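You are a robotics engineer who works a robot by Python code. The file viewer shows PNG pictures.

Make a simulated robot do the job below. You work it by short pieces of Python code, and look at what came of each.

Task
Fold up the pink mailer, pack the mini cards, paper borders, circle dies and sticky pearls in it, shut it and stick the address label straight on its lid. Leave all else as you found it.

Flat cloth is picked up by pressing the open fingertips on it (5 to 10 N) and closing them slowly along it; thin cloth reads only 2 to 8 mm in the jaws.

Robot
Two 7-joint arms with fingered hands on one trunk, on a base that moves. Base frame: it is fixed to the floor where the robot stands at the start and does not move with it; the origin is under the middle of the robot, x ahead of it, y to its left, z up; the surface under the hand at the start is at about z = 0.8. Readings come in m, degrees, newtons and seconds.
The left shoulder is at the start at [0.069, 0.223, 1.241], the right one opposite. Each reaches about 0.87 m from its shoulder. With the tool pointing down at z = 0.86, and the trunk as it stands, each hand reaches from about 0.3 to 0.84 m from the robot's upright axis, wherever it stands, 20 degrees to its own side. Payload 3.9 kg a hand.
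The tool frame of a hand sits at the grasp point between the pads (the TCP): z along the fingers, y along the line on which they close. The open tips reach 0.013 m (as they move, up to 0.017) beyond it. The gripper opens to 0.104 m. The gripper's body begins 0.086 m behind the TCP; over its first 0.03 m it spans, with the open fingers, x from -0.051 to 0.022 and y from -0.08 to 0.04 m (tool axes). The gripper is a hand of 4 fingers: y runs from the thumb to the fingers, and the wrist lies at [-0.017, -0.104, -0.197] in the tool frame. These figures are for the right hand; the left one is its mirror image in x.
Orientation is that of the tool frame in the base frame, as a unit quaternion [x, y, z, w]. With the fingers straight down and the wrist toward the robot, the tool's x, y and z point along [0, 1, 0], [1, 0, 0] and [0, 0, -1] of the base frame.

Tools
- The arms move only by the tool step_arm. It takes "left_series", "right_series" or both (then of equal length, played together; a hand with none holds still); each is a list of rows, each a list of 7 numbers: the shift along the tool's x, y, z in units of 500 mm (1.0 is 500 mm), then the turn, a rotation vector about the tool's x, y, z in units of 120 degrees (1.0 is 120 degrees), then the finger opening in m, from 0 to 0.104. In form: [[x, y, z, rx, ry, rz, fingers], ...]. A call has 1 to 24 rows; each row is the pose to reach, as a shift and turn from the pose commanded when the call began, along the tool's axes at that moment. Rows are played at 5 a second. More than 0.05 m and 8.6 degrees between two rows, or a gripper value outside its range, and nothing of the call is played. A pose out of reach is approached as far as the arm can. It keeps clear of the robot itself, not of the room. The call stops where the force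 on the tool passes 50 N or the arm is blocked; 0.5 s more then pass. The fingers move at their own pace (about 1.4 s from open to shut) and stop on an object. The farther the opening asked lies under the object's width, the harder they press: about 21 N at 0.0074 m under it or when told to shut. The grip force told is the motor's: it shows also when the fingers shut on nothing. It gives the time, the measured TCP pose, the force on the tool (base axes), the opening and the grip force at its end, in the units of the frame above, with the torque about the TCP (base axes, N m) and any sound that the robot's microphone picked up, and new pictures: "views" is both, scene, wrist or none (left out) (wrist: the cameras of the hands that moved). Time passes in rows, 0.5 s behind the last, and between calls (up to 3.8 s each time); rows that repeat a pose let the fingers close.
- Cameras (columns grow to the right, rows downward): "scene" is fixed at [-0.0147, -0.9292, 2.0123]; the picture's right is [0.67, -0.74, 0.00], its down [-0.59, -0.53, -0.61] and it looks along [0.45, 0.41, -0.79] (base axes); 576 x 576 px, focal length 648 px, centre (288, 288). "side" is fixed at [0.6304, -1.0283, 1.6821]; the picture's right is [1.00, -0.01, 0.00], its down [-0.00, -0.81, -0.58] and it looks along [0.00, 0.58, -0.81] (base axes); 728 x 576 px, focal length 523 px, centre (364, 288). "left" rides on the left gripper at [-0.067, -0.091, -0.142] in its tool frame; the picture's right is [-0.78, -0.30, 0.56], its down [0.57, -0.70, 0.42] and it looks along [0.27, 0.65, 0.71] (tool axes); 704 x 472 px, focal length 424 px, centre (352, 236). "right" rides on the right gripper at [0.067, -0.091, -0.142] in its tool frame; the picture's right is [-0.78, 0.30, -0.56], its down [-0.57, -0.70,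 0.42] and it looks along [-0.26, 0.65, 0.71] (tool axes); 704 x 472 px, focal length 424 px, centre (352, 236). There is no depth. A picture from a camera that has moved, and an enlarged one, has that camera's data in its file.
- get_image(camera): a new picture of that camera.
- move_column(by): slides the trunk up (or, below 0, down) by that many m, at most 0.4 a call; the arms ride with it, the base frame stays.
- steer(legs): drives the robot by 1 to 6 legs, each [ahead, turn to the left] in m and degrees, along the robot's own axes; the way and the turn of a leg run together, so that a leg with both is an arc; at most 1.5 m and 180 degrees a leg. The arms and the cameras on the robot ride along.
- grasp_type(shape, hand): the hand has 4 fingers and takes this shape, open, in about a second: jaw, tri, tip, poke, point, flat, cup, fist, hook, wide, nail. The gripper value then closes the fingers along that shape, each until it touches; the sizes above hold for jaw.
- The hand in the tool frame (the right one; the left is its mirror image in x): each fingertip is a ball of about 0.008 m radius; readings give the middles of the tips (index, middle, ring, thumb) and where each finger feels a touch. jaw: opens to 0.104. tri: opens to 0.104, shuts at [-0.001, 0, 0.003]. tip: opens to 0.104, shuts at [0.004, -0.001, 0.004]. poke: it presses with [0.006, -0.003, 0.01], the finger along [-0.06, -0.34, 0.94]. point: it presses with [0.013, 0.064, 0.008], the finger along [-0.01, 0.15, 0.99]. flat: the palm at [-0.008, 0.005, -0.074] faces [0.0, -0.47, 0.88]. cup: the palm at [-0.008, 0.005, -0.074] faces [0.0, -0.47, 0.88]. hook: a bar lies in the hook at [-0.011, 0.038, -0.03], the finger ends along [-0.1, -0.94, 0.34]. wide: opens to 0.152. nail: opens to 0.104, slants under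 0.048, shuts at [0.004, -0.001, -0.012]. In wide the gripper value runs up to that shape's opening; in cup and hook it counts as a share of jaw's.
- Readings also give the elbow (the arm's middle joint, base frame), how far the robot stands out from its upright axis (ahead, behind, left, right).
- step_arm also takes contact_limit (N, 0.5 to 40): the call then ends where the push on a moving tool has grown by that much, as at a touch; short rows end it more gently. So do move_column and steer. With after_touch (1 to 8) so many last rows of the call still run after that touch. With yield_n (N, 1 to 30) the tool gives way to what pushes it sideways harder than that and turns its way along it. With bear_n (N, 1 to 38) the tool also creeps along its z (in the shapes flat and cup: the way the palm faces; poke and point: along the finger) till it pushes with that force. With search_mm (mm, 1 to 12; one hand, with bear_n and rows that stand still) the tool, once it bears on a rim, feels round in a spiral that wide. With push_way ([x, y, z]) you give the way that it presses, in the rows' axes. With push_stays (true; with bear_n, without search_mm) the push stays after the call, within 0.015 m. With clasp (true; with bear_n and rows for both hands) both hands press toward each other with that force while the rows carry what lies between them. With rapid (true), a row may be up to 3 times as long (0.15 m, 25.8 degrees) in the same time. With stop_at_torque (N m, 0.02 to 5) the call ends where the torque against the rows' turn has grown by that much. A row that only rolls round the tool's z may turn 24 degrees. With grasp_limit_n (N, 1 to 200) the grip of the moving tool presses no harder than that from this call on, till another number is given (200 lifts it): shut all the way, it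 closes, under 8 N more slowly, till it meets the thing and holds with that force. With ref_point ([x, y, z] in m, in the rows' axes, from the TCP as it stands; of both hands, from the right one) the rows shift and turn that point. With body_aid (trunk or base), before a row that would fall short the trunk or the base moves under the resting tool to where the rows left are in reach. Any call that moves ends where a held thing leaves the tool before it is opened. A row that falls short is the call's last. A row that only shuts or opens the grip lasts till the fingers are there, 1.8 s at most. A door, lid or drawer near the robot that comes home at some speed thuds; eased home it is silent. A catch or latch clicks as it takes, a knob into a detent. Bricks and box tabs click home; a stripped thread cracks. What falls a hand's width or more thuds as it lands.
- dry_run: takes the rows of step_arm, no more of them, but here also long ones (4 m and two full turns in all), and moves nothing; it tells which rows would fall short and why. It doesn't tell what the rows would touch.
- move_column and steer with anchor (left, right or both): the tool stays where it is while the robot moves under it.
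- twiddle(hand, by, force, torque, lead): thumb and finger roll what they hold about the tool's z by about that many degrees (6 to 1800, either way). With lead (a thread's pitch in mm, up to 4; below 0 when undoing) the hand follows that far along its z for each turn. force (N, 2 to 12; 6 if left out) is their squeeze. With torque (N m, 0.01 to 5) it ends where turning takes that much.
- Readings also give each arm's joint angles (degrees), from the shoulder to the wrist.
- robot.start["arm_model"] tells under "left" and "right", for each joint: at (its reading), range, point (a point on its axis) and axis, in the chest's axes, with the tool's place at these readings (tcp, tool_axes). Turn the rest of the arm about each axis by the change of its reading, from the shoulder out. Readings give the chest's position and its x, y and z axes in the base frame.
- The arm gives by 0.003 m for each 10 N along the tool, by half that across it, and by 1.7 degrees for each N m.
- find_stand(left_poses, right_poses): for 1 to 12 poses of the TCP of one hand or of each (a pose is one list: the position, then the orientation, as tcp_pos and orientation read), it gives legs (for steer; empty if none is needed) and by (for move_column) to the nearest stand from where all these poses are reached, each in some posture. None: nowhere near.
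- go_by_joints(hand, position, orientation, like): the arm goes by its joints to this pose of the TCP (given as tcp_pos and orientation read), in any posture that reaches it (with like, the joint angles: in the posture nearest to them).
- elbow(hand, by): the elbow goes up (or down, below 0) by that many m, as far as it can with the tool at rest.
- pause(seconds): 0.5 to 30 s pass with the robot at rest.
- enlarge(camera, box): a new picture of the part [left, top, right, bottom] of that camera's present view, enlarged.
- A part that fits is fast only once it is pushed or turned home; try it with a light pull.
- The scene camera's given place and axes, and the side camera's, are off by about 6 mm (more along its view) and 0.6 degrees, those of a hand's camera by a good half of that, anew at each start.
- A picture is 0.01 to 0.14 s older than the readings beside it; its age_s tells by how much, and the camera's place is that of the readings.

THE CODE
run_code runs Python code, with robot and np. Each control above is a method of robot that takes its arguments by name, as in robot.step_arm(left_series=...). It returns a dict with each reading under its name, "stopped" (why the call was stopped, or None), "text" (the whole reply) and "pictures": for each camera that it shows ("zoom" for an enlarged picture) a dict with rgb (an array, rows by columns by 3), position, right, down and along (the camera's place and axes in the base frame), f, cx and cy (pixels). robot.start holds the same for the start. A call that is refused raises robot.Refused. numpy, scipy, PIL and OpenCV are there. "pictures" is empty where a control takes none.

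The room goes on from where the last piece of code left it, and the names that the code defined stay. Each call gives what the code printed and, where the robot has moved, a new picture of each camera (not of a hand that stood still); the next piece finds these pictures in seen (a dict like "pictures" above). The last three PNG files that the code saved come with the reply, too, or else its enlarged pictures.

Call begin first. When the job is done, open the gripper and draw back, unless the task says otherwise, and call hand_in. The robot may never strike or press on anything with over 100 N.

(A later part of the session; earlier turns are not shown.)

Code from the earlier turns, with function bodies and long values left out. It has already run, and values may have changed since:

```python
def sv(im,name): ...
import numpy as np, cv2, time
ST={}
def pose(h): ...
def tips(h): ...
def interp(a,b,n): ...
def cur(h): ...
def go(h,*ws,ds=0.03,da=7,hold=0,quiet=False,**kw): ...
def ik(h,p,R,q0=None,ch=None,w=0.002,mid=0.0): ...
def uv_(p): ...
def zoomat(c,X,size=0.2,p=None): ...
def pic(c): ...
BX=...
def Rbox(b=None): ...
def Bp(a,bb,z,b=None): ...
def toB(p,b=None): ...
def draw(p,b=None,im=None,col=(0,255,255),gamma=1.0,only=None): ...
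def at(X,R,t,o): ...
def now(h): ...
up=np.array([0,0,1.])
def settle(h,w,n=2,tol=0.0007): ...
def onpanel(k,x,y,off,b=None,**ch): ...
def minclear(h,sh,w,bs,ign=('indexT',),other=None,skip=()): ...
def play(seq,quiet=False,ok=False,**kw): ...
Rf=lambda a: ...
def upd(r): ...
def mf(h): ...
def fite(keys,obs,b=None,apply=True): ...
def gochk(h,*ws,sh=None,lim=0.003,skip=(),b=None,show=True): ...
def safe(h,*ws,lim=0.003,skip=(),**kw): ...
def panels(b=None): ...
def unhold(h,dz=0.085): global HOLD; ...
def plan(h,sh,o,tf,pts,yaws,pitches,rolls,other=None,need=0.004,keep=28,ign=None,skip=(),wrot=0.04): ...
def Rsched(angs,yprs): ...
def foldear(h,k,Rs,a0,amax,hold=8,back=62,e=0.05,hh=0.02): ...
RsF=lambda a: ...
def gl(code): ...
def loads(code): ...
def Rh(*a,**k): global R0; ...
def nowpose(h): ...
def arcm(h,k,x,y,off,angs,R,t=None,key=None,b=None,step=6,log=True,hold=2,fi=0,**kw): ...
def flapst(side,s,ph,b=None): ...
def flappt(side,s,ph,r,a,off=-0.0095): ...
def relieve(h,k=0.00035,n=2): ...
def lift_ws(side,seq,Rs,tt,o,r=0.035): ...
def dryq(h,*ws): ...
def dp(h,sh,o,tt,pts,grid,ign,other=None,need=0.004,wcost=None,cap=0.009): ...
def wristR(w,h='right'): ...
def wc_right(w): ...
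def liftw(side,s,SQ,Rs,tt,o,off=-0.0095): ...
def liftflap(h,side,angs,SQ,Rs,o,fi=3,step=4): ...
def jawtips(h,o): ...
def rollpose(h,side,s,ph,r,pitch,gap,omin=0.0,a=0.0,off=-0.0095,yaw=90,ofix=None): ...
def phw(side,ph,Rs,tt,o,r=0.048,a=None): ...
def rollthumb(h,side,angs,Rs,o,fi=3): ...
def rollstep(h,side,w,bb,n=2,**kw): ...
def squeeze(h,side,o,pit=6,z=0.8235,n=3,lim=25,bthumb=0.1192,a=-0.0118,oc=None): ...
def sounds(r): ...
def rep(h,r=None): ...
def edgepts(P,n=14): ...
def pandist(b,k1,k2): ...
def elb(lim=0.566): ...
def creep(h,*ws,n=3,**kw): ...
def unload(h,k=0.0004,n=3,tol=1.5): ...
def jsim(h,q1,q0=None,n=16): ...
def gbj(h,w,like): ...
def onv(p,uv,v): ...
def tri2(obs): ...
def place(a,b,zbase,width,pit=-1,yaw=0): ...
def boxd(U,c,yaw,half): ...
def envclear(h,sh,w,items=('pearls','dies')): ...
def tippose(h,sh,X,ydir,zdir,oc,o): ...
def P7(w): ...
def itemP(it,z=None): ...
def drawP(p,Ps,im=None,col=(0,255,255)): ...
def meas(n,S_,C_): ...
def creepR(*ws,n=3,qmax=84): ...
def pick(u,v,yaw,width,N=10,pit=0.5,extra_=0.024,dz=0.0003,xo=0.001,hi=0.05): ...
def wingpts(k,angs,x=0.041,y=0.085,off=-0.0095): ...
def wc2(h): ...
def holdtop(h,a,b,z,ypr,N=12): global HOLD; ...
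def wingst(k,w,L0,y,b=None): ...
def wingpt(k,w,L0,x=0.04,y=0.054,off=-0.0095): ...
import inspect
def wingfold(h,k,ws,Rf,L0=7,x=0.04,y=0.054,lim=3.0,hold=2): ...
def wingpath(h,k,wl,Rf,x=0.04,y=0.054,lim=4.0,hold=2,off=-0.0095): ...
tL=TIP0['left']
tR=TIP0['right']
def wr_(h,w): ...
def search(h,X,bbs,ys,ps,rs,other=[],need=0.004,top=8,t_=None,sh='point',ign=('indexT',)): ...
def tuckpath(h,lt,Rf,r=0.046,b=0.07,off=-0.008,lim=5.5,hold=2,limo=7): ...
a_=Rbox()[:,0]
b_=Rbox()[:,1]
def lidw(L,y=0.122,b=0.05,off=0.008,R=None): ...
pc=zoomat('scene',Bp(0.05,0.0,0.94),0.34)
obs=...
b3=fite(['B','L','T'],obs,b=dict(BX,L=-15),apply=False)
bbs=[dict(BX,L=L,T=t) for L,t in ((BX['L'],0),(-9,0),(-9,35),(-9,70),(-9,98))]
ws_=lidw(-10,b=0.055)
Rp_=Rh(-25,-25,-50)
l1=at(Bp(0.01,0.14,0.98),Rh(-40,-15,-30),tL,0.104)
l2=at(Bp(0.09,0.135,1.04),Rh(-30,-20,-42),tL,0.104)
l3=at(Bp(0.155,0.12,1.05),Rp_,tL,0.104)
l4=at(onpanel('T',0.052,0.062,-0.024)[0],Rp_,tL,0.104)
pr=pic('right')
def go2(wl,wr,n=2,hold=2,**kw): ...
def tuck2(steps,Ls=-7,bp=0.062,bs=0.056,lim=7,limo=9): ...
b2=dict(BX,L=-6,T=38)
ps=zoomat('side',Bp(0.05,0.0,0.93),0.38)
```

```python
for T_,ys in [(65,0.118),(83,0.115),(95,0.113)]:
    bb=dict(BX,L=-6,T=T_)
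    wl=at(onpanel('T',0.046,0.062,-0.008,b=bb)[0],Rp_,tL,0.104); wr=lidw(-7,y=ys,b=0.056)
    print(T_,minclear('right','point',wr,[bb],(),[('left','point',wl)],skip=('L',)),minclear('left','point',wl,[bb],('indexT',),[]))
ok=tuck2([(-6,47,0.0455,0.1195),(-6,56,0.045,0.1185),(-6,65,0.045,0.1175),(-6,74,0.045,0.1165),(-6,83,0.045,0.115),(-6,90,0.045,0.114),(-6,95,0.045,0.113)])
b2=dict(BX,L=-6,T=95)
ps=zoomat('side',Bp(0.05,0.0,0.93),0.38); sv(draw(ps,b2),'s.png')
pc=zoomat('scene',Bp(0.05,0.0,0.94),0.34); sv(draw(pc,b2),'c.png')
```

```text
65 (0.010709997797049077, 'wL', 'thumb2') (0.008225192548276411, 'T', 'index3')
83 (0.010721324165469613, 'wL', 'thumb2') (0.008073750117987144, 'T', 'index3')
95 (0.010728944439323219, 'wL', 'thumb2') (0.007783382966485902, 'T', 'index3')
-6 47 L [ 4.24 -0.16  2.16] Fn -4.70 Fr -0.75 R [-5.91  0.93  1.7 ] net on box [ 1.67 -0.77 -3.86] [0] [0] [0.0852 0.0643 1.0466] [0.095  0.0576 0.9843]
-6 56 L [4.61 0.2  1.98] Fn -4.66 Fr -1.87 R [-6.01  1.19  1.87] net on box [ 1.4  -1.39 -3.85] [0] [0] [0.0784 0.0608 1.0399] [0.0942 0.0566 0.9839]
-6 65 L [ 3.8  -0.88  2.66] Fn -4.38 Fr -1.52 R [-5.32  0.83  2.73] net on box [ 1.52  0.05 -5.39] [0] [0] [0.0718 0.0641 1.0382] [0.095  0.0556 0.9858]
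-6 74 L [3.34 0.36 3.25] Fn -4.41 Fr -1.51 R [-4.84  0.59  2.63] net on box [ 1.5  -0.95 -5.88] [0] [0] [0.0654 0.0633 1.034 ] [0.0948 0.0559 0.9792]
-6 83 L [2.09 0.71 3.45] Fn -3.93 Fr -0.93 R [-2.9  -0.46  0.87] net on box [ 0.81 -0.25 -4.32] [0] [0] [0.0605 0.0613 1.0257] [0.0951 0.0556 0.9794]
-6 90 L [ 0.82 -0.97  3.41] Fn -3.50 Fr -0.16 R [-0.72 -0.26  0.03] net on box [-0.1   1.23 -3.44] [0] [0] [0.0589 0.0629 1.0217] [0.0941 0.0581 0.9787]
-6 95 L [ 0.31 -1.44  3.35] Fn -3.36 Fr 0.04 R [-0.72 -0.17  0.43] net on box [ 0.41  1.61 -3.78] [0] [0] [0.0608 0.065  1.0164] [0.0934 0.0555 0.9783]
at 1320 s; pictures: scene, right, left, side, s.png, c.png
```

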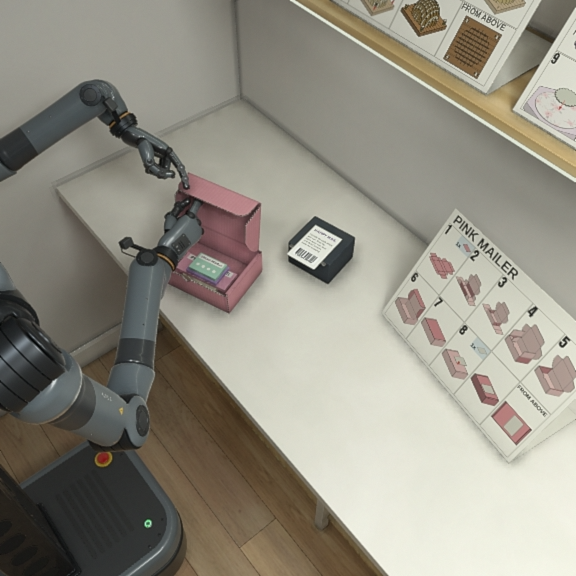

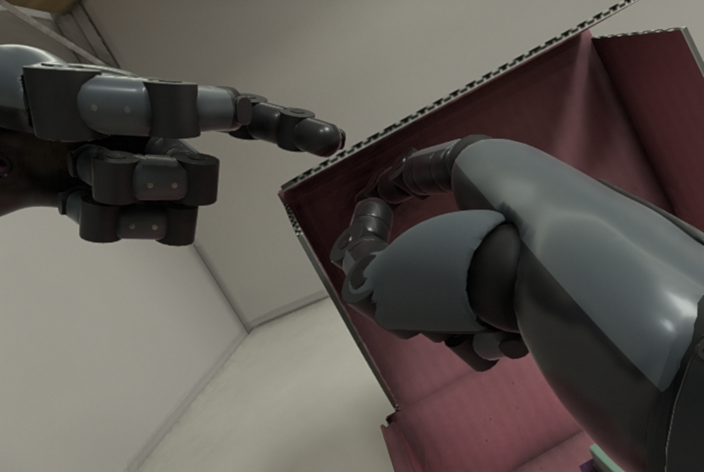

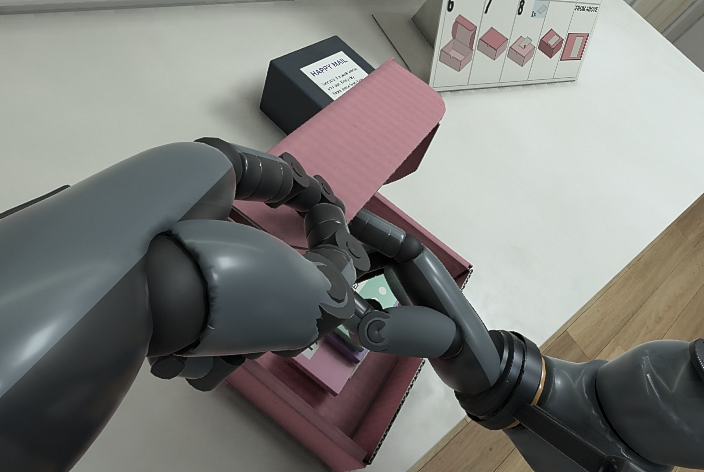

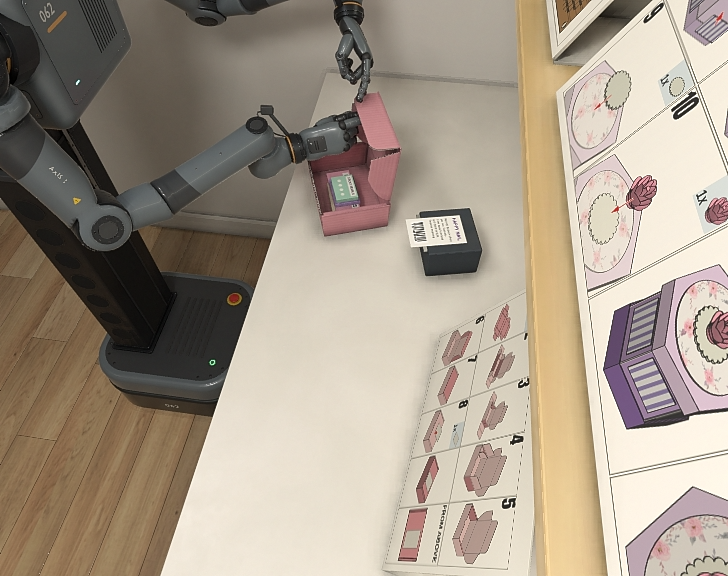

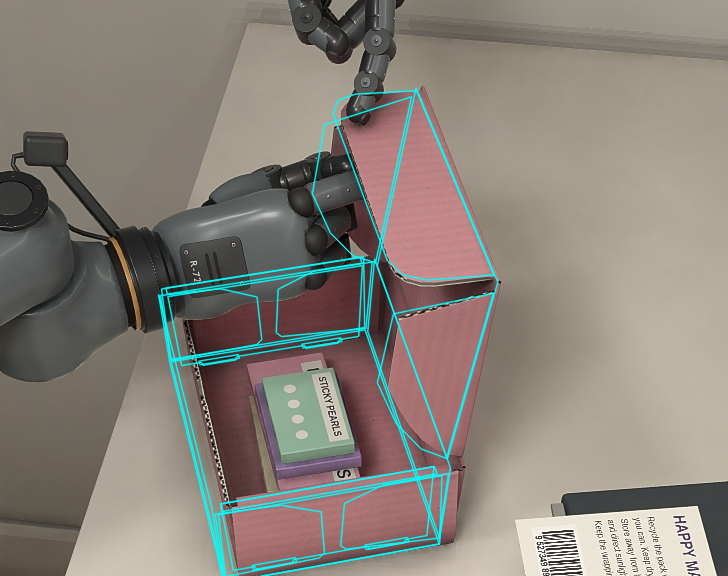

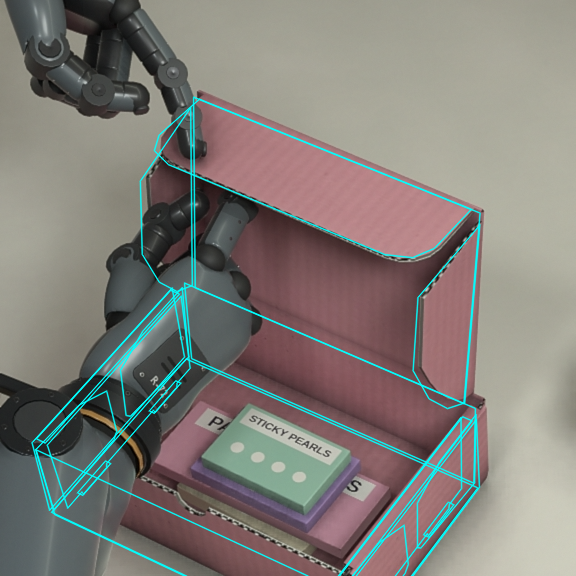

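```python
for T_ in (88,80,72,64,56):
    bb=dict(BX,L=-6,T=T_)
    go('left',at(onpanel('T',0.046,0.062,-0.008,b=bb)[0],Rp_,tL,0.104),hold=2,quiet=True,ds=0.006)
    print(T_,mf('left'),mf('right'),[i for i,x in enumerate(ST.get('left_touch') or []) if x])
p_,R_=pose('left'); go('left',(p_+0.02*up+0.02*b_,R_,0.104),quiet=True)
p_,R_=pose('right'); wq=(p_-0.085*a_-0.03*b_-0.002*up,R_,0.104)
gochk('right',wq,lim=-1,b=dict(BX,L=-6,T=75),skip=('L',))
go('right',wq,quiet=True,hold=2); print(mf('right'))
ps=zoomat('side',Bp(0.05,0.0,0.92),0.34); sv(ps['rgb'],'s.png')
pc=zoomat('scene',Bp(0.03,0.0,0.92),0.34); sv(pc['rgb'],'c.png')
pr=pic('right'); pl=pic('left')
```

```text
88 [0.71 0.69 1.84] [-0.99 -0.22 -0.04] [0]
80 [-0.33  0.51  1.6 ] [ 0.4  -0.21 -0.35] [0]
72 [-0.26  0.49  0.62] [-0.1  0.   0.4] [0]
64 [ 0.39 -0.02  0.29] [0.05 0.11 0.36] [0]
56 [0.04 0.47 0.31] [ 0.07  0.11 -0.11] []
path clearance right 16.4 ('wL', 'thumb2')
[-0.98 -0.37  0.33]
at 1326 s; pictures: scene, right, left, side, s.png, c.png
```

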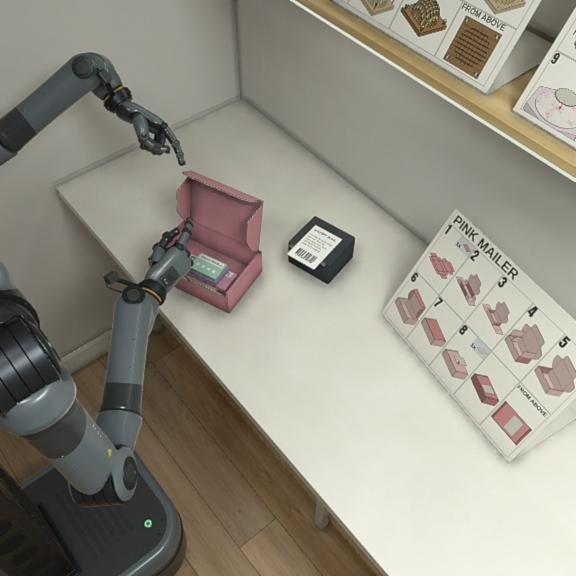

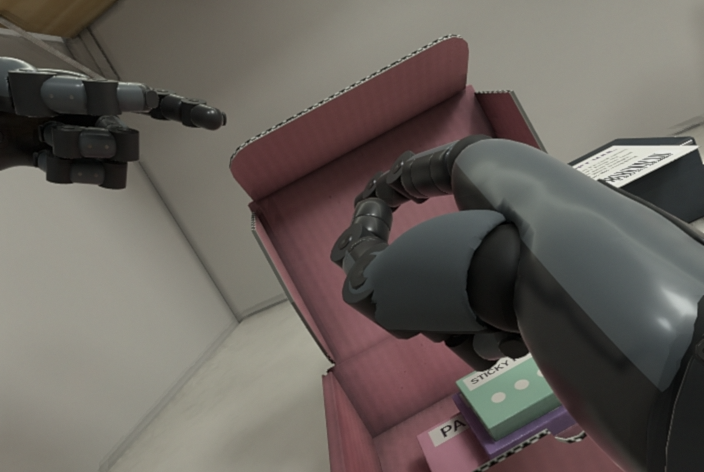

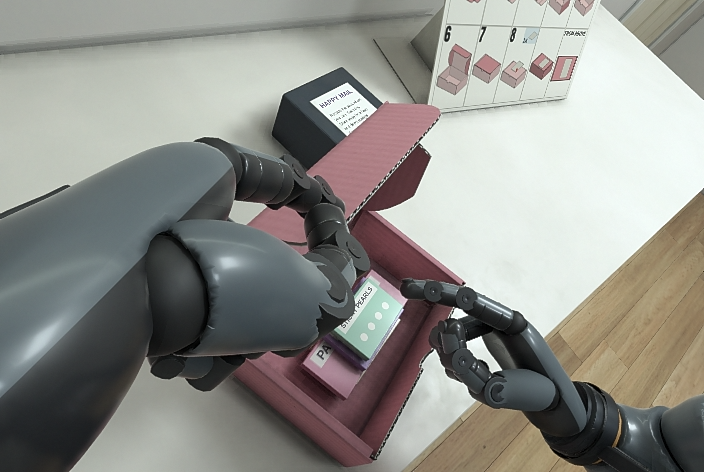

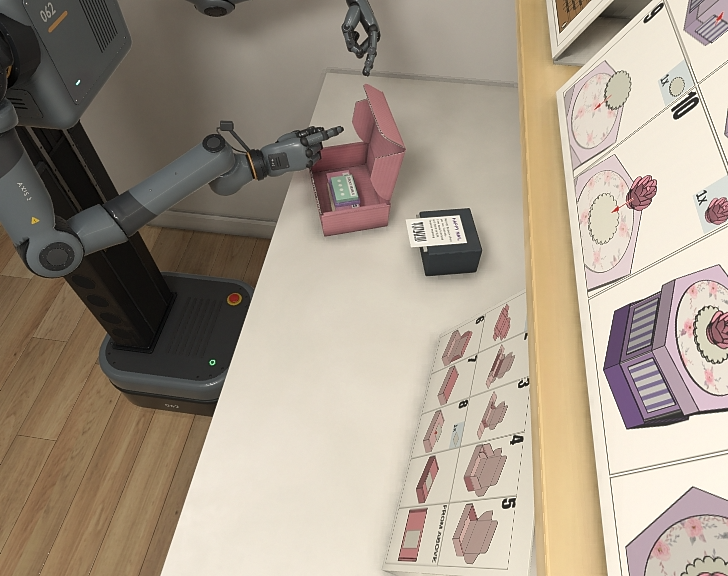

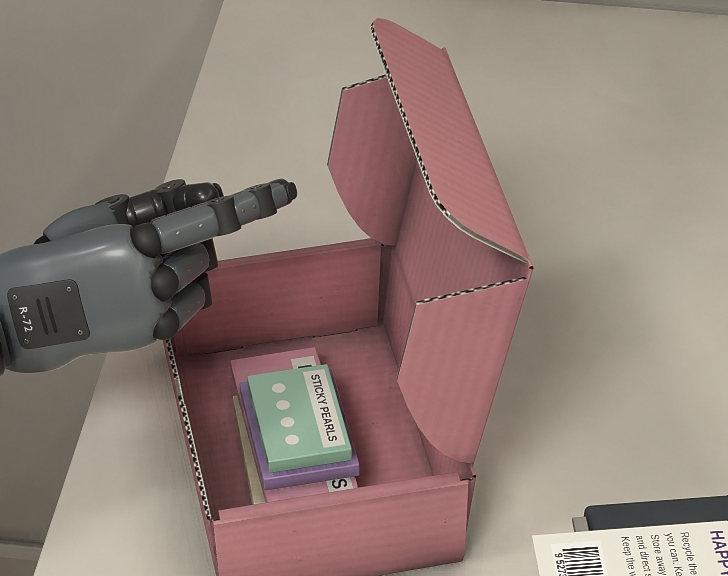

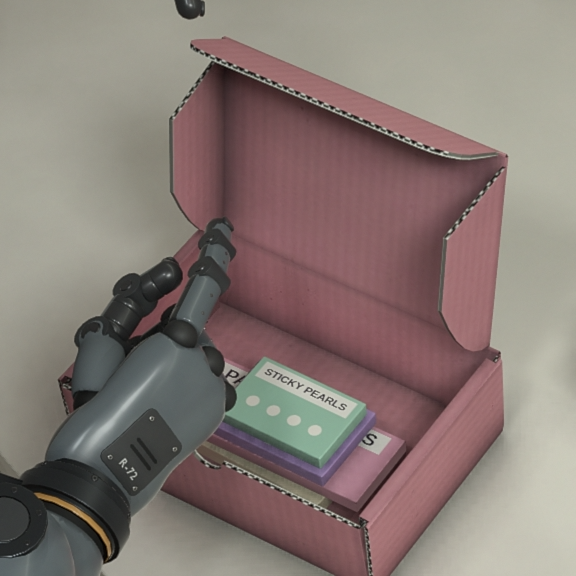

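```python
obs=[(ps,'sR',3,(465,560)),(ps,'sR',2,(468,480)),(ps,'sR',1,(213,521)),(ps,'B',1,(474,477)),(ps,'L',1,(531,267)),(ps,'L',2,(445,49)),(ps,'wR',4,(415,303)),(ps,'wR',3,(398,381)),(ps,'wL',4,(342,89)),(ps,'wL',3,(328,165)),(ps,'T',(3,4),(405,117)),
     (pc,'sR',3,(503,423)),(pc,'sR',1,(368,523)),(pc,'L',1,(506,155)),(pc,'wR',4,(444,239)),(pc,'wR',3,(440,312)),(pc,'wL',4,(171,117)),(pc,'wL',3,(171,193)),(pc,'T',(3,4),(320,104)),
     (pr,'L',2,(249,205)),(pr,'L',1,(472,87)),(pr,'T',(3,4),(350,84))]
b3=fite(['u','v','yaw','B','L','T','wL','wR'],obs,b=dict(BX,u=BX['u']+0.007,L=-8,T=64),apply=False)
BX.update(b3); a_=Rbox()[:,0]; b_=Rbox()[:,1]
sv(draw(ps),'s.png'); sv(draw(pr),'r.png'); sv(draw(pl),'l.png')
```

```text
{'u': 0.6009, 'v': -0.0444, 'yaw': 20.1734, 'B': 87.1389, 'L': -8.4151, 'T': 64.7854, 'wL': 95.5626, 'wR': 93.0242} res mm [ 0.3 -0.5  0.5  1.2  2.2  0.5  0.4 -1.7  0.3 -0.6  0.5 -1.3 -0.3 -0.3 -1.7 -0.8  0.4 -1.1 -0.3 -0.2 -0.   0.6  3.3 -0.3  1.5 -0.3  0.5  0.8  0.7 -0.2  0.9
  0.   1.2  0.6 -0.4 -0.8 -0.3 -0.2 -1.7 -1.   1.1]
at 1326 s; pictures: s.png, r.png, l.png
```

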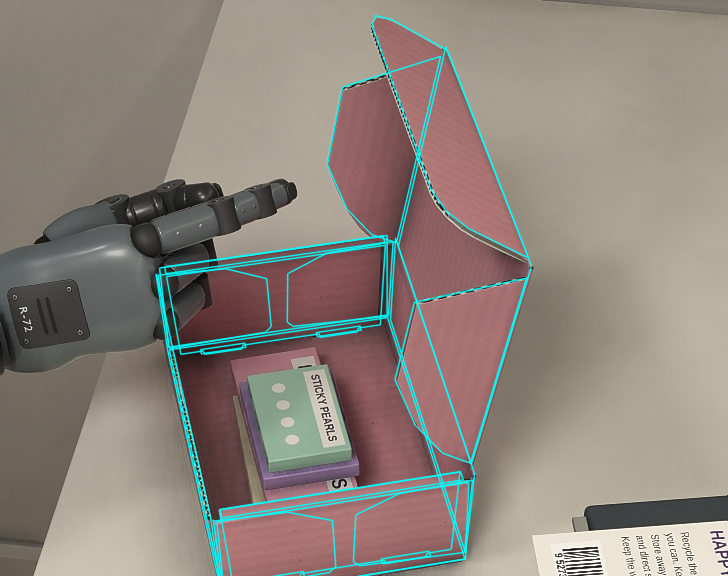

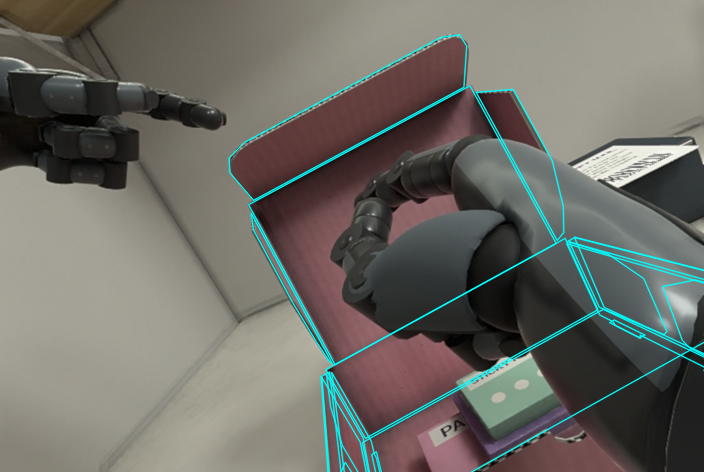

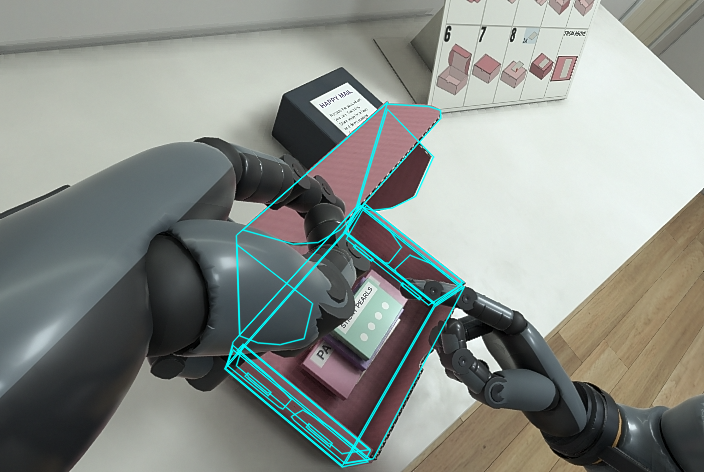

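```python
LT=[(-8,65),(12,72),(32,74),(50,76),(58,86),(64,97),(75,97)]
ptsC=[]
for L,T_ in LT:
    bb=dict(BX,L=L,T=T_); X=onpanel('T',0.033,0.0,-0.0095,b=bb)[0]; ptsC.append((X,bb))
    P=panels(bb); print(L,T_,'finger',toB(X),'tip',toB(P['T']['P'][3]),'crease',toB(P['T']['o']))
print('F top',toB(panels()['F']['P'][1]))
grid=[(y,p_,r_) for y in (0,20,40) for p_ in (-15,0,15,30,45) for r_ in (0,20,40,60)]
outC=dp('right','point',0.104,tR,ptsC,grid,('indexT',),[],0.005,wc2('right'))
for (X,bb),ypr in zip(ptsC,outC): print(ypr,wr_('right',at(X,Rh(*ypr),tR,0.104)))
print('anvil')
Xa=Bp(toB(panels()['B']['P'][1])[0]+0.0095,0.008,0.853)
res=search('left',Xa,[dict(BX,L=L,T=75) for L in (35,55,75)],(-45,-60,-75,-90,-105),(-30,-15,0,15,30),(0,-15,-30,-45,-60),top=10,need=0.005)
```

```text
-8 65 finger [0.081  0.     1.0318] tip [ 0.0543 -0.072   1.0394] crease [0.1021 0.     1.0048]
12 72 finger [0.0222 0.     1.0202] tip [-0.0049 -0.072   1.0148] crease [0.0534 0.     1.0057]
32 74 finger [-0.027   0.      0.9916] tip [-0.0502 -0.072   0.9765] crease [0.0073 0.     0.9899]
50 76 finger [-0.0601  0.      0.9528] tip [-0.0767 -0.072   0.9306] crease [-0.0273  0.      0.9629]
58 86 finger [-0.0678 -0.      0.9278] tip [-0.0768 -0.072   0.9016] crease [-0.0397 -0.      0.9475]
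64 97 finger [-0.0687  0.      0.9078] tip [-0.0696 -0.072   0.8801] crease [-0.0476  0.      0.9349]
75 97 finger [-0.0738  0.      0.8796] tip [-0.0694 -0.072   0.8522] crease [-0.0582 -0.      0.9102]
F top [-0.0749 -0.105   0.8658]
((20, 0, 0), 9.1, ('T', 'index3'))
((20, 0, 0), 10.8, ('T', 'index3'))
((20, 0, 0), 11.4, ('T', 'index3'))
((20, 0, 0), 11.3, ('T', 'index3'))
((20, 0, 0), 10.7, ('T', 'index3'))
((20, 15, 0), 10.5, ('T', 'index3'))
((20, 15, 0), 8.3, ('T', 'index2'))
(20, 0, 0) [ 0.5679 -0.1482  1.2281]
(20, 0, 0) [ 0.5128 -0.1685  1.2165]
(20, 0, 0) [ 0.4666 -0.1855  1.1879]
(20, 0, 0) [ 0.4355 -0.1969  1.1491]
(20, 0, 0) [ 0.4283 -0.1995  1.1241]
(20, 15, 0) [ 0.393  -0.2289  1.0538]
(20, 15, 0) [ 0.3882 -0.2307  1.0256]
anvil
   (177.5, 5.1, (-75, -15, -15), ('B', 'index2'), array([0.6878, 0.1357, 1.0703]), array([-0.31,  0.19, -0.93]))
   (202.3, 6.9, (-60, -30, -15), ('B', 'index2'), array([0.7032, 0.0962, 1.0906]), array([-0.44,  0.32, -0.84]))
   (246.5, 8.5, (-45, -30, -30), ('L', 'thumb2'), array([0.7   , 0.1519, 1.0579]), array([-0.66,  0.05, -0.75]))
   (301.1, 5.9, (-75, -30, -15), ('B', 'index2'), array([0.7292, 0.0864, 1.0906]), array([-0.35,  0.42, -0.84]))
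   (393.9, 9.8, (-60, -30, -30), ('B', 'index3'), array([0.7405, 0.141 , 1.0579]), array([-0.62,  0.22, -0.75]))
   (394.6, 8.8, (-75, -15, -30), ('B', 'index2'), array([0.7312, 0.1663, 1.0397]), array([-0.53,  0.12, -0.84]))
   (413.6, 10.1, (-45, -30, -45), ('B', 'index3'), array([0.7201, 0.1953, 1.0112]), array([-0.79, -0.08, -0.61]))
   (418.5, 7.3, (-60, -15, -45), ('L', 'thumb2'), array([0.7124, 0.2074, 0.9964]), array([-0.72, -0.12, -0.68]))
   (447.5, 5.2, (-105, 0, -15), ('B', 'index2'), array([0.7434, 0.1675, 1.0347]), array([-0.25,  0.07, -0.97]))
   (481.1, 8.6, (-90, 0, -30), ('B', 'index2'), array([0.7376, 0.1936, 1.0078]), array([-0.5 , -0.  , -0.87]))
at 1326 s; pictures: none, as the robot has not moved
```

```python
bC=0.035
bbs=[dict(BX,L=L,T=T_) for L,T_ in LT]
XsC=[onpanel('T',0.033,bC,-0.0095,b=bb)[0] for bb in bbs]
print('early'); r1=search('right',XsC[:4],bbs[:4],(0,15,30,45,60),(-15,0,15,30),(15,30,45,60,75),top=400,need=0.006) if False else None
import io,contextlib
def qs(*a,**k):
    with contextlib.redirect_stdout(io.StringIO()): return search(*a,**k)
r1=qs('right',XsC[:4],bbs[:4],(0,15,30,45,60),(-15,0,15,30),(15,30,45,60,75),need=0.005)
for x in r1[:14]: print(x)
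print('late')
r2=qs('right',XsC[3:],bbs[3:],(-15,0,15,30,45),(0,15,30,45),(0,15,30,45,60),need=0.006)
for x in r2[:14]: print(x)
print('holder')
r3=qs('left',Bp(0.0,0.1075,0.8778),[dict(BX,L=L,T=90) for L in (50,62,75)],(-30,-45,-60,-75,-90),(-30,-15,0,15),(-15,-30,-45),need=0.001)
for x in r3[:10]: print(x)
```

```text
early
(0.0, 10.0, (15, -15, 15), ('T', 'index3'), array([ 0.4927, -0.1699,  1.1701]), array([-0.31,  0.17, -0.93]))
(0.0, 9.7, (0, -15, 15), ('T', 'index3'), array([ 0.4585, -0.155 ,  1.1701]), array([-0.26,  0.25, -0.93]))
(77.5, 6.0, (45, 0, 15), ('T', 'middle2'), array([ 0.5345, -0.2186,  1.1345]), array([-0.18,  0.18, -0.97]))
(110.7, 10.2, (30, -15, 15), ('T', 'index3'), array([ 0.5297, -0.1755,  1.1701]), array([-0.35,  0.09, -0.93]))
(223.0, 8.0, (30, -15, 30), ('T', 'index2'), array([ 0.5706, -0.2096,  1.1395]), array([-0.47,  0.29, -0.84]))
(254.1, 9.8, (45, -15, 15), ('T', 'index3'), array([ 0.5669, -0.1713,  1.1701]), array([-0.36, -0.01, -0.93]))
(403.5, 9.6, (60, -15, 15), ('T', 'index3'), array([ 0.6017, -0.1576,  1.1701]), array([-0.35, -0.1 , -0.93]))
late
(0.0, 10.1, (30, 30, 0), ('T', 'index3'), array([ 0.3867, -0.2437,  0.9655]), array([ 0.43,  0.25, -0.87]))
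(0.0, 8.7, (30, 30, 15), ('T', 'index2'), array([ 0.403 , -0.2573,  0.9547]), array([ 0.32,  0.44, -0.84]))
(0.0, 8.5, (15, 30, 45), ('T', 'index2'), array([ 0.3676, -0.2447,  0.9188]), array([ 0.32,  0.72, -0.61]))
(0.0, 7.7, (30, 15, 0), ('T', 'index2'), array([ 0.4063, -0.2203,  1.0256]), array([ 0.22,  0.13, -0.97]))
(0.0, 7.6, (30, 45, 0), ('T', 'ring2'), array([ 0.3778, -0.2544,  0.8994]), array([ 0.61,  0.35, -0.71]))
(0.0, 7.5, (15, 30, 60), ('T', 'index2'), array([ 0.3718, -0.2507,  0.8962]), array([ 0.29,  0.85, -0.43]))
(0.0, 7.4, (15, 15, 15), ('T', 'index2'), array([ 0.3839, -0.2148,  1.0128]), array([ 0.19,  0.31, -0.93]))
(0.0, 7.3, (0, 15, 60), ('T', 'index2'), array([ 0.3682, -0.2436,  0.9263]), array([ 0.26,  0.84, -0.48]))
(0.0, 7.0, (-15, 0, 60), ('T', 'index2'), array([ 0.3687, -0.2366,  0.9514]), array([ 0.22,  0.84, -0.5 ]))
(0.0, 6.1, (15, 15, 30), ('T', 'index2'), array([ 0.4024, -0.2411,  0.9909]), array([ 0.12,  0.53, -0.84]))
(11.1, 8.0, (0, 15, 45), ('T', 'index2'), array([ 0.3624, -0.2277,  0.9614]), array([ 0.26,  0.68, -0.68]))
(11.4, 9.6, (15, 30, 30), ('T', 'index2'), array([ 0.3601, -0.2341,  0.9388]), array([ 0.37,  0.55, -0.75]))
(11.4, 7.0, (-15, 0, 45), ('T', 'index2'), array([ 0.3665, -0.2118,  0.9969]), array([ 0.18,  0.68, -0.71]))
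(24.9, 8.5, (15, 15, 0), ('T', 'index2'), array([ 0.3627, -0.1847,  1.0256]), array([ 0.25,  0.07, -0.97]))
holder
(0.0, 10.3, (-30, 0, -45), ('tL', 'index3'), array([0.4254, 0.2432, 0.9951]), array([-0.35, -0.61, -0.71]))
(0.0, 9.9, (-30, 15, -30), ('wL', 'index2'), array([0.3706, 0.1908, 0.9891]), array([-0.02, -0.55, -0.84]))
(0.0, 9.9, (-30, 15, -45), ('tL', 'index3'), array([0.3749, 0.2159, 0.9596]), array([-0.12, -0.72, -0.68]))
(0.0, 9.9, (-45, 15, -30), ('wL', 'index2'), array([0.4119, 0.2362, 0.9891]), array([-0.16, -0.52, -0.84]))
(0.0, 9.9, (-45, 15, -45), ('tL', 'index3'), array([0.4226, 0.2593, 0.9596]), array([-0.3 , -0.67, -0.68]))
(0.0, 9.9, (-60, 15, -45), ('tL', 'index3'), array([0.4799, 0.2889, 0.9596]), array([-0.46, -0.57, -0.68]))
(0.0, 9.7, (-45, 0, -45), ('wL', 'index2'), array([0.4784, 0.2726, 0.9951]), array([-0.5 , -0.5 , -0.71]))
(0.0, 9.2, (-60, 15, -30), ('wL', 'index2'), array([0.4636, 0.2694, 0.9891]), array([-0.29, -0.47, -0.84]))
(0.0, 9.0, (-30, -15, -45), ('wL', 'index2'), array([0.4856, 0.2592, 1.0212]), array([-0.57, -0.46, -0.68]))
(0.0, 8.3, (-30, 0, -30), ('wL', 'index2'), array([0.4193, 0.2079, 1.0326]), array([-0.25, -0.43, -0.87]))
at 1326 s; pictures: none, as the robot has not moved
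```

```python
q1=at(Bp(-0.04,-0.05,0.99),Rh(15,40,50),tR,0.104)
q2=at(Bp(-0.05,-0.16,0.985),Rh(15,20,25),tR,0.104)
print(dryq('right',q1,q2),wr_('right',q2))
gochk('right',q1,q2,lim=0.005)
creepR(q1,q2,n=3)
LT1=[(-8,65),(2,68),(12,70),(22,71),(32,72),(40,73),(48,74)]
bbs=[dict(BX,L=L,T=T_) for L,T_ in LT1]
pts1=[(onpanel('T',0.022,0.055,-0.0095,b=bb)[0],bb) for bb in bbs]
grid=[(y,p_,r_) for y in (-25,-40,-55) for p_ in (-25,-10,5,20) for r_ in (-20,-35,-50)]
out1=dp('left','point',0.104,tL,pts1,grid,('indexT',),[now('right')],0.005,wc2('left'))
for (X,bb),ypr in zip(pts1,out1): print(ypr,wr_('left',at(X,Rh(*ypr),tL,0.104)))
```

```text
(True, 'dry right every row is in reach') [ 0.4718 -0.4079  1.0872]
path clearance right 50.0 ('F', 'ring2')
[  7.  31. -50. 114. 128.  22. -43.]
[ 14.  44. -51. 118. 138.  19. -45.]
[ 20.  55. -54. 121. 144.  15. -45.]
[ 35.  68. -64. 122. 152.  14. -44.]
[ 55.  76. -82. 122. 154.  11. -42.]
[ 73.  80. -99. 120. 160.   5. -48.]
((-25, -10, -20), 9.9, ('T', 'index3'))
((-25, -10, -20), 10.4, ('T', 'index3'))
((-25, -10, -20), 10.7, ('T', 'index3'))
((-25, -10, -20), 10.8, ('T', 'index3'))
((-25, -10, -20), 10.8, ('T', 'index3'))
((-25, -10, -20), 10.6, ('T', 'index3'))
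((-25, -10, -20), 10.3, ('T', 'index3'))
(-25, -10, -20) [0.544  0.1536 1.2241]
(-25, -10, -20) [0.5171 0.1437 1.2234]
(-25, -10, -20) [0.4911 0.1342 1.2179]
(-25, -10, -20) [0.4668 0.1252 1.208 ]
(-25, -10, -20) [0.4445 0.117  1.1937]
(-25, -10, -20) [0.4286 0.1112 1.1793]
(-25, -10, -20) [0.4148 0.1061 1.1627]
at 1331 s; pictures: scene, right, side
```

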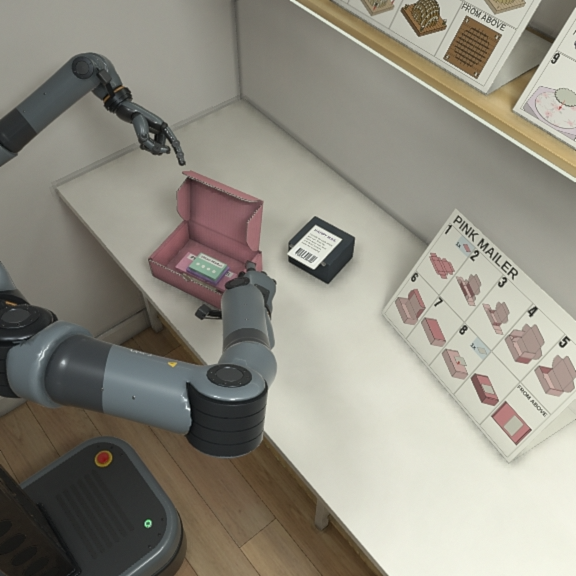

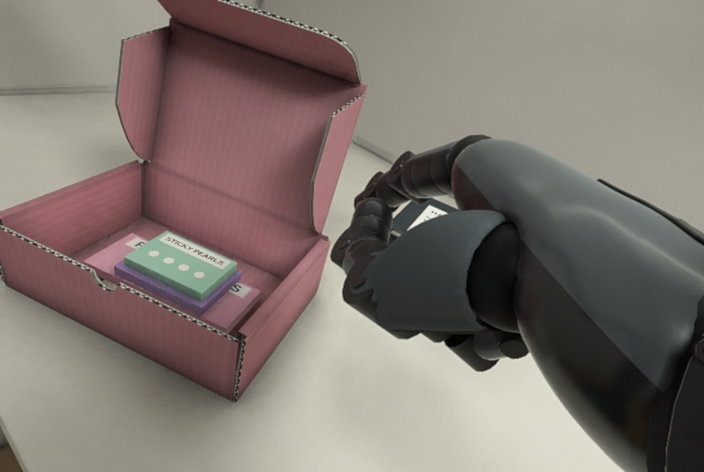

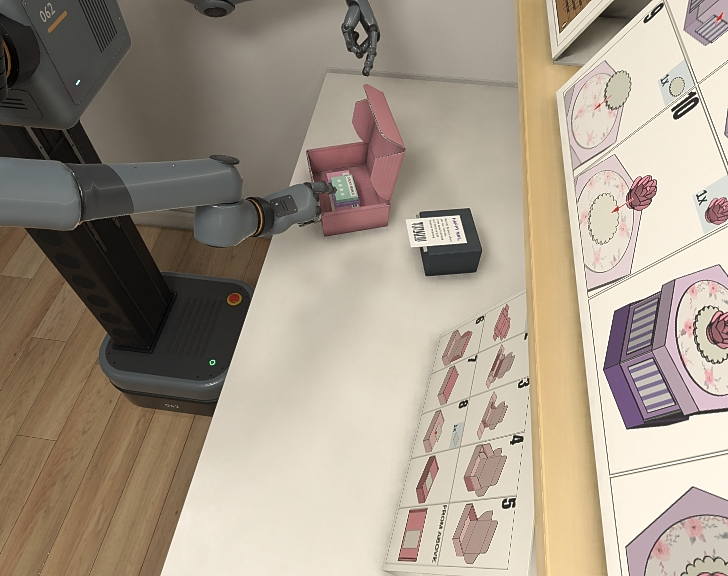

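```python
print([j['range'] for j in robot.start['arm_model']['right']['joints']] if 'joints' in robot.start['arm_model']['right'] else robot.start['arm_model']['right'].keys())
print(uv_(np.array(ST['right_elbow'])))
for i in range(2):
    r=upd(robot.elbow(hand='right',by=-0.2)); print(ST['right_joint angles'],uv_(np.array(ST['right_elbow'])),toB(tips('right')[0]))
```

```text
dict_keys(['at', 'range', 'point', 'axis', 'slides', 'tcp', 'tool_axes'])
[ 0.2939 -0.6024  1.3131]
[73.5, 80.0, -98.8, 120.2, 160.6, 5.6, -47.5] [ 0.2922 -0.6037  1.3163] [-0.0531 -0.1577  0.9818]
[73.5, 80.0, -98.8, 120.2, 160.6, 5.6, -47.5] [ 0.2947 -0.6009  1.318 ] [-0.053  -0.1576  0.9818]
at 1332 s; pictures: scene, side
```

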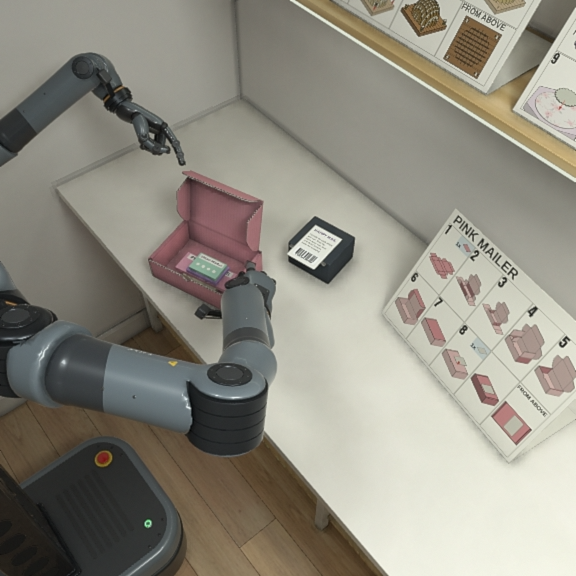

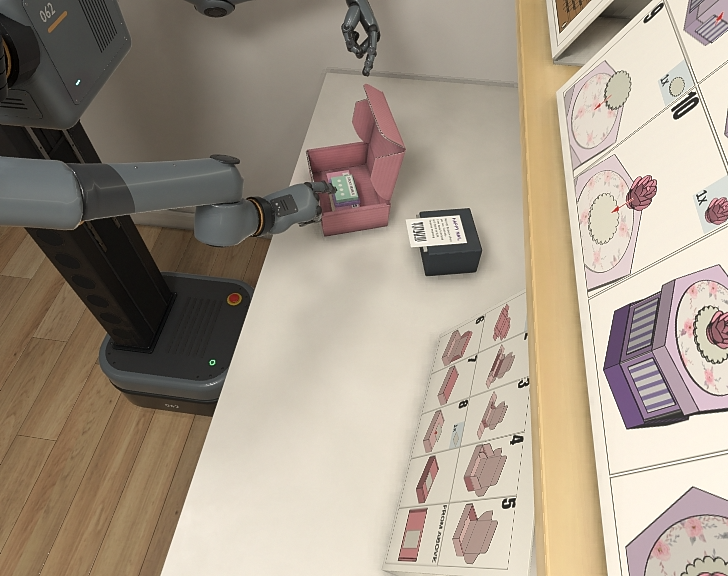

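```python
print(robot.start['arm_model']['right']['range'])
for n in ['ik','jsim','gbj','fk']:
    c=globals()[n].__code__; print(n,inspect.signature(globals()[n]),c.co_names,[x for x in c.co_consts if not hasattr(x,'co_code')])
```

```text
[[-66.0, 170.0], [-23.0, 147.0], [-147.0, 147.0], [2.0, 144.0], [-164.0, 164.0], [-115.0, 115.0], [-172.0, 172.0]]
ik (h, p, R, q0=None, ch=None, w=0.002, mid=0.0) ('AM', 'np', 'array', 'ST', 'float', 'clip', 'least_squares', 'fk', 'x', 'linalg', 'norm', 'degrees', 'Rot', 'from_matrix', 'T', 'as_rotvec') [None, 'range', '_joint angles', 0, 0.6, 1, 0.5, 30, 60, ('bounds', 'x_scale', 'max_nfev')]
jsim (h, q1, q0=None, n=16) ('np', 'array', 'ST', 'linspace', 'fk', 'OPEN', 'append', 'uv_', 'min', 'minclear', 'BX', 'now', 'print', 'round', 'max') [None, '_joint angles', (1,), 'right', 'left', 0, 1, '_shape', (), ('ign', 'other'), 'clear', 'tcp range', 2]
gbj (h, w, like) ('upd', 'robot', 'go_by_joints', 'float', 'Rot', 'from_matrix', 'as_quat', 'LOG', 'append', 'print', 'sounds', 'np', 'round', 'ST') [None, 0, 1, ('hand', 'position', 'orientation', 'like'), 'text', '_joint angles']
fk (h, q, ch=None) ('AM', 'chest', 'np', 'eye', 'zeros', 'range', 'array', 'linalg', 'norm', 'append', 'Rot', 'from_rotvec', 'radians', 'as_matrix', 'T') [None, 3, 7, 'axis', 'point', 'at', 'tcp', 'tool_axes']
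at 1332 s; pictures: none, as the robot has not moved
```

```python
q3=at(Bp(-0.09,-0.24,1.02),Rh(15,20,25),tR,0.104)
print(dryq('right',q3),wr_('right',q3))
s=ik('right',q3[0],q3[1],q0=np.array([10,30,-30,120,40,-60,30.]))
print(s)
qq=s[0]
print('from here'); jsim('right',qq)
s0=ik('right',q3[0],q3[1]); print(s0)
print('from q3'); jsim('right',qq,q0=s0[0])
```

```text
(True, 'dry right every row is in reach') [ 0.4618 -0.4968  1.1222]
(array([ -6.6734,  35.7878,   2.4423, 124.464 ,  72.3872, -61.1758,  -6.147 ]), np.float64(6.7615384713284665e-06), np.float64(0.0016004393902710346), array([[ 0.0801, -0.3039,  1.278 ],
       [ 0.0678, -0.3724,  1.2781],
       [ 0.051 , -0.4211,  1.2083],
       [ 0.0411, -0.541 ,  1.0428],
       [ 0.1522, -0.5426,  1.0635],
       [ 0.3843, -0.5583,  1.1218],
       [ 0.4198, -0.5262,  1.0946]]))
from here
clear (0.0906598144842741, 'wR', 'indexT') tcp range [ 0.48 -0.34  0.96] [ 0.56 -0.09  1.05]
(array([ 61.1319,  95.8552, -83.8699, 120.1963, 163.5   , -10.7866, -52.675 ]), np.float64(7.388405528489436e-06), np.float64(0.0029902442832864242), array([[ 0.0801, -0.3039,  1.278 ],
       [ 0.0884, -0.3723,  1.2881],
       [ 0.0912, -0.4572,  1.3054],
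       [ 0.1247, -0.6571,  1.3332],
       [ 0.2228, -0.6346,  1.2818],
       [ 0.3843, -0.5583,  1.1218],
       [ 0.4198, -0.5262,  1.0946]]))
from q3
clear (0.13012277109410753, 'wR', 'indexT') tcp range [ 0.5  -0.34  0.99] [ 0.55 -0.17  1.03]
at 1332 s; pictures: scene, side
```

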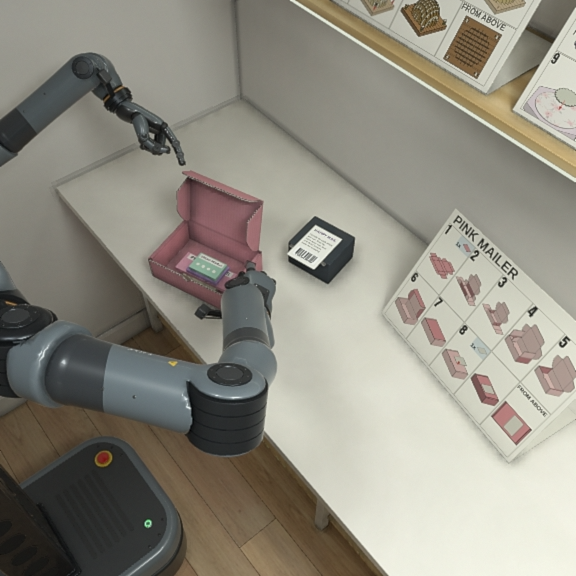

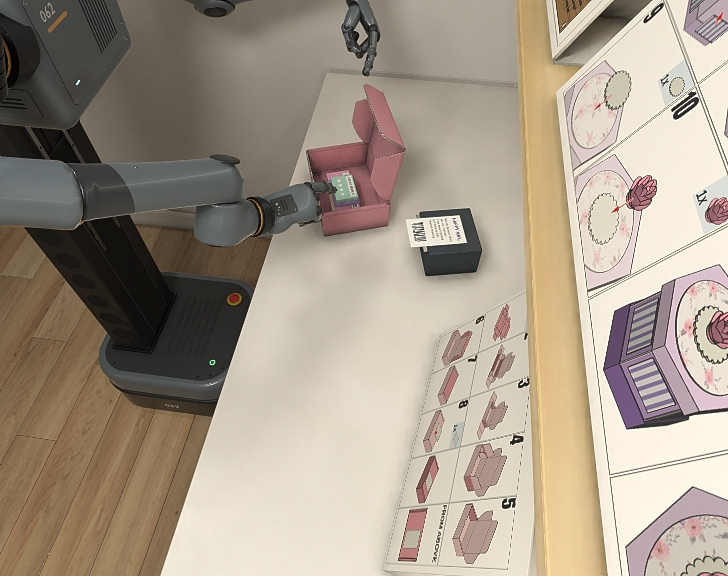

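```python
safe('right',q3,lim=0.03)
print(ST['right_joint angles']); jsim('right',qq)
gbj('right',q3,[float(x) for x in qq])
q2=at(Bp(-0.07,-0.15,0.96),Rh(20,15,20),tR,0.104)
gochk('right',q2,lim=0.01); creepR(q2,n=3)
pr=pic('right'); sv(draw(pr),'r.png')
```

```text
path clearance right 112.4 ('wR', 'indexT')
[43.4, 95.3, -65.7, 123.1, 142.9, -9.6, -34.4]
clear (0.1279258671644308, 'wR', 'indexT') tcp range [ 0.52 -0.34  0.99] [ 0.55 -0.2   1.02]
[] [ -7.  37.   2. 125.  73. -60.  -6.]
path clearance right 91.2 ('tR', 'indexT')
[ -6.  37.  -4. 125.  68. -59.  -5.]
[ -4.  35.  -9. 124.  62. -59.  -5.]
[ -2.  33. -15. 122.  58. -59.  -4.]
at 1339 s; pictures: scene, right, side, r.png
```

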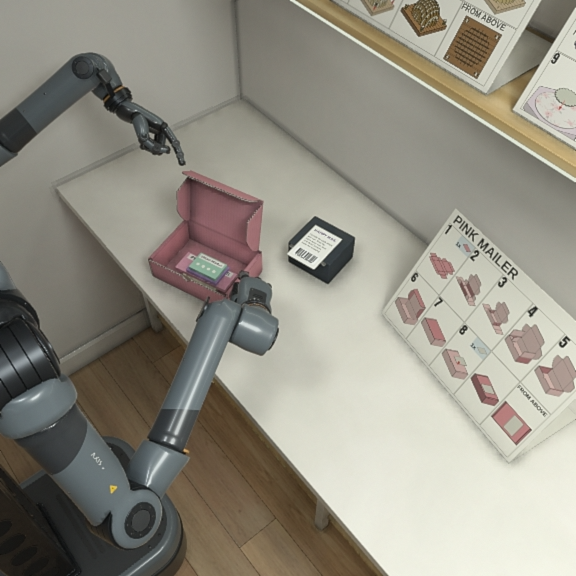

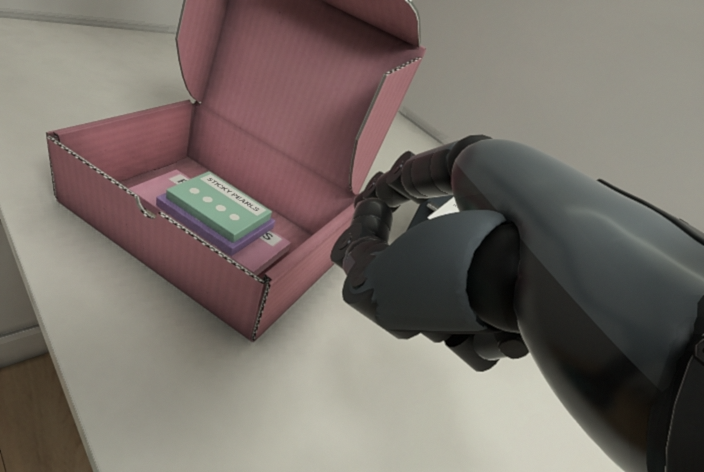

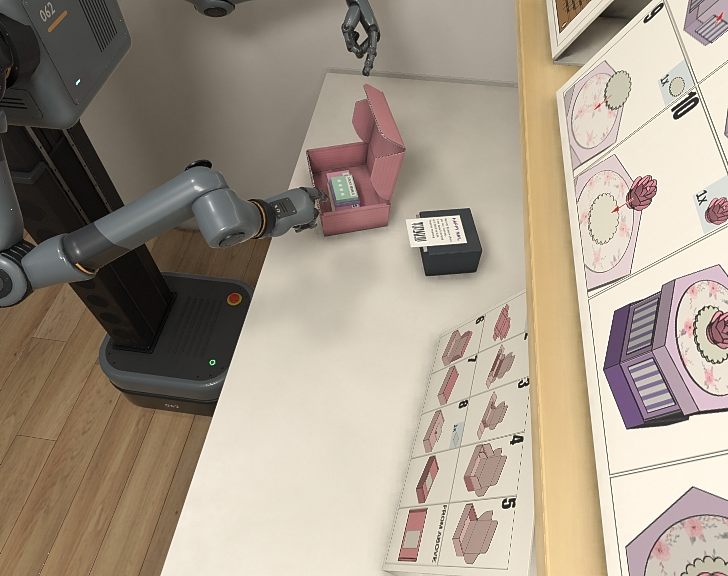

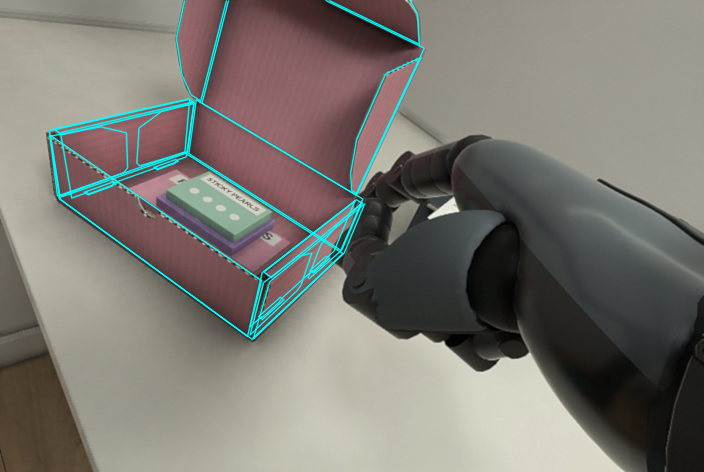

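```python
Rc_=Rh(-32,-15,-38)
for X,bb in pts1: print(bb['L'],minclear('left','point',at(X,Rc_,tL,0.104),[bb],('indexT',),[now('right')]),wr_('left',at(X,Rc_,tL,0.104)))
w0=at(onpanel('T',0.022,0.055,-0.022)[0],Rc_,tL,0.104)
safe('left',w0,lim=0.004); elb()
def close1(lt,r=0.022,b=0.055,lim=4):
    for it in lt:
        if not tuckpath('left',[it],Rc_,r=r,b=b,lim=lim): return False
        if ST['stands out'][2]>0.555: elb(0.58); upd(robot.elbow(hand='left',by=-0.05))
    return True
close1([(-8,65),(0,68),(8,70),(16,71),(23,71)])
elb()
b2=dict(BX,L=23,T=71)
pr=pic('right'); sv(draw(pr,b2),'r.png')
ps=zoomat('side',Bp(0.02,0.0,0.91),0.34); sv(draw(ps,b2),'s.png')
```

```text
-8 (0.009991385673525892, 'T', 'index3') [0.5913 0.225  1.1904]
2 (0.010150332258183813, 'T', 'index3') [0.5644 0.2152 1.1897]
12 (0.010114301194692268, 'T', 'index3') [0.5384 0.2056 1.1842]
22 (0.00992825478563655, 'T', 'index3') [0.5141 0.1967 1.1743]
32 (0.00960276158523361, 'T', 'index3') [0.4918 0.1885 1.16  ]
40 (0.00892053824116219, 'T', 'index2') [0.4759 0.1827 1.1456]
48 (0.007053640022570605, 'T', 'index2') [0.4621 0.1776 1.129 ]
path clearance left 11.4 ('T', 'indexT')
   elbow [0.262 0.274 1.099] 0.485 [ 24.  43.  -6. 101.  80. -84.  22.]
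-8 65 F [ 0.28 -0.08  1.02] Fn -0.99 Fr 0.37 t [0] other [-0.14  0.14  0.22] [] tip [0.0873 0.0561 1.025 ] [-0.0711 -0.1515  0.9571] 
0 68 F [ 0.04 -0.4   1.46] Fn -1.34 Fr 0.58 t [0] other [-0.17 -0.11  0.24] [] tip [0.0671 0.057  1.0224] [-0.0711 -0.1515  0.9571] 
8 70 F [0.39 0.09 2.24] Fn -2.26 Fr 0.20 t [0] other [ 0.08 -0.32 -0.07] [] tip [0.0426 0.0549 1.0191] [-0.0711 -0.1514  0.9572] 
16 71 F [ 0.69 -0.59  2.35] Fn -2.41 Fr -0.45 t [0] other [-0.14 -0.13 -0.04] [] tip [0.0232 0.0567 1.0151] [-0.0712 -0.1516  0.9572] 
23 71 F [ 0.17 -1.32  4.01] Fn -4.01 Fr -0.25 t [0] other [-0.1  -0.02 -0.22] [] tip [0.0056 0.0555 1.0072] [-0.0715 -0.1516  0.9573] 
GUARD
   elbow [0.187 0.287 1.073] 0.497 [  7.  44.  -5. 121.  76. -80.  28.]
at 1345 s; pictures: scene, left, side, r.png, s.png
```

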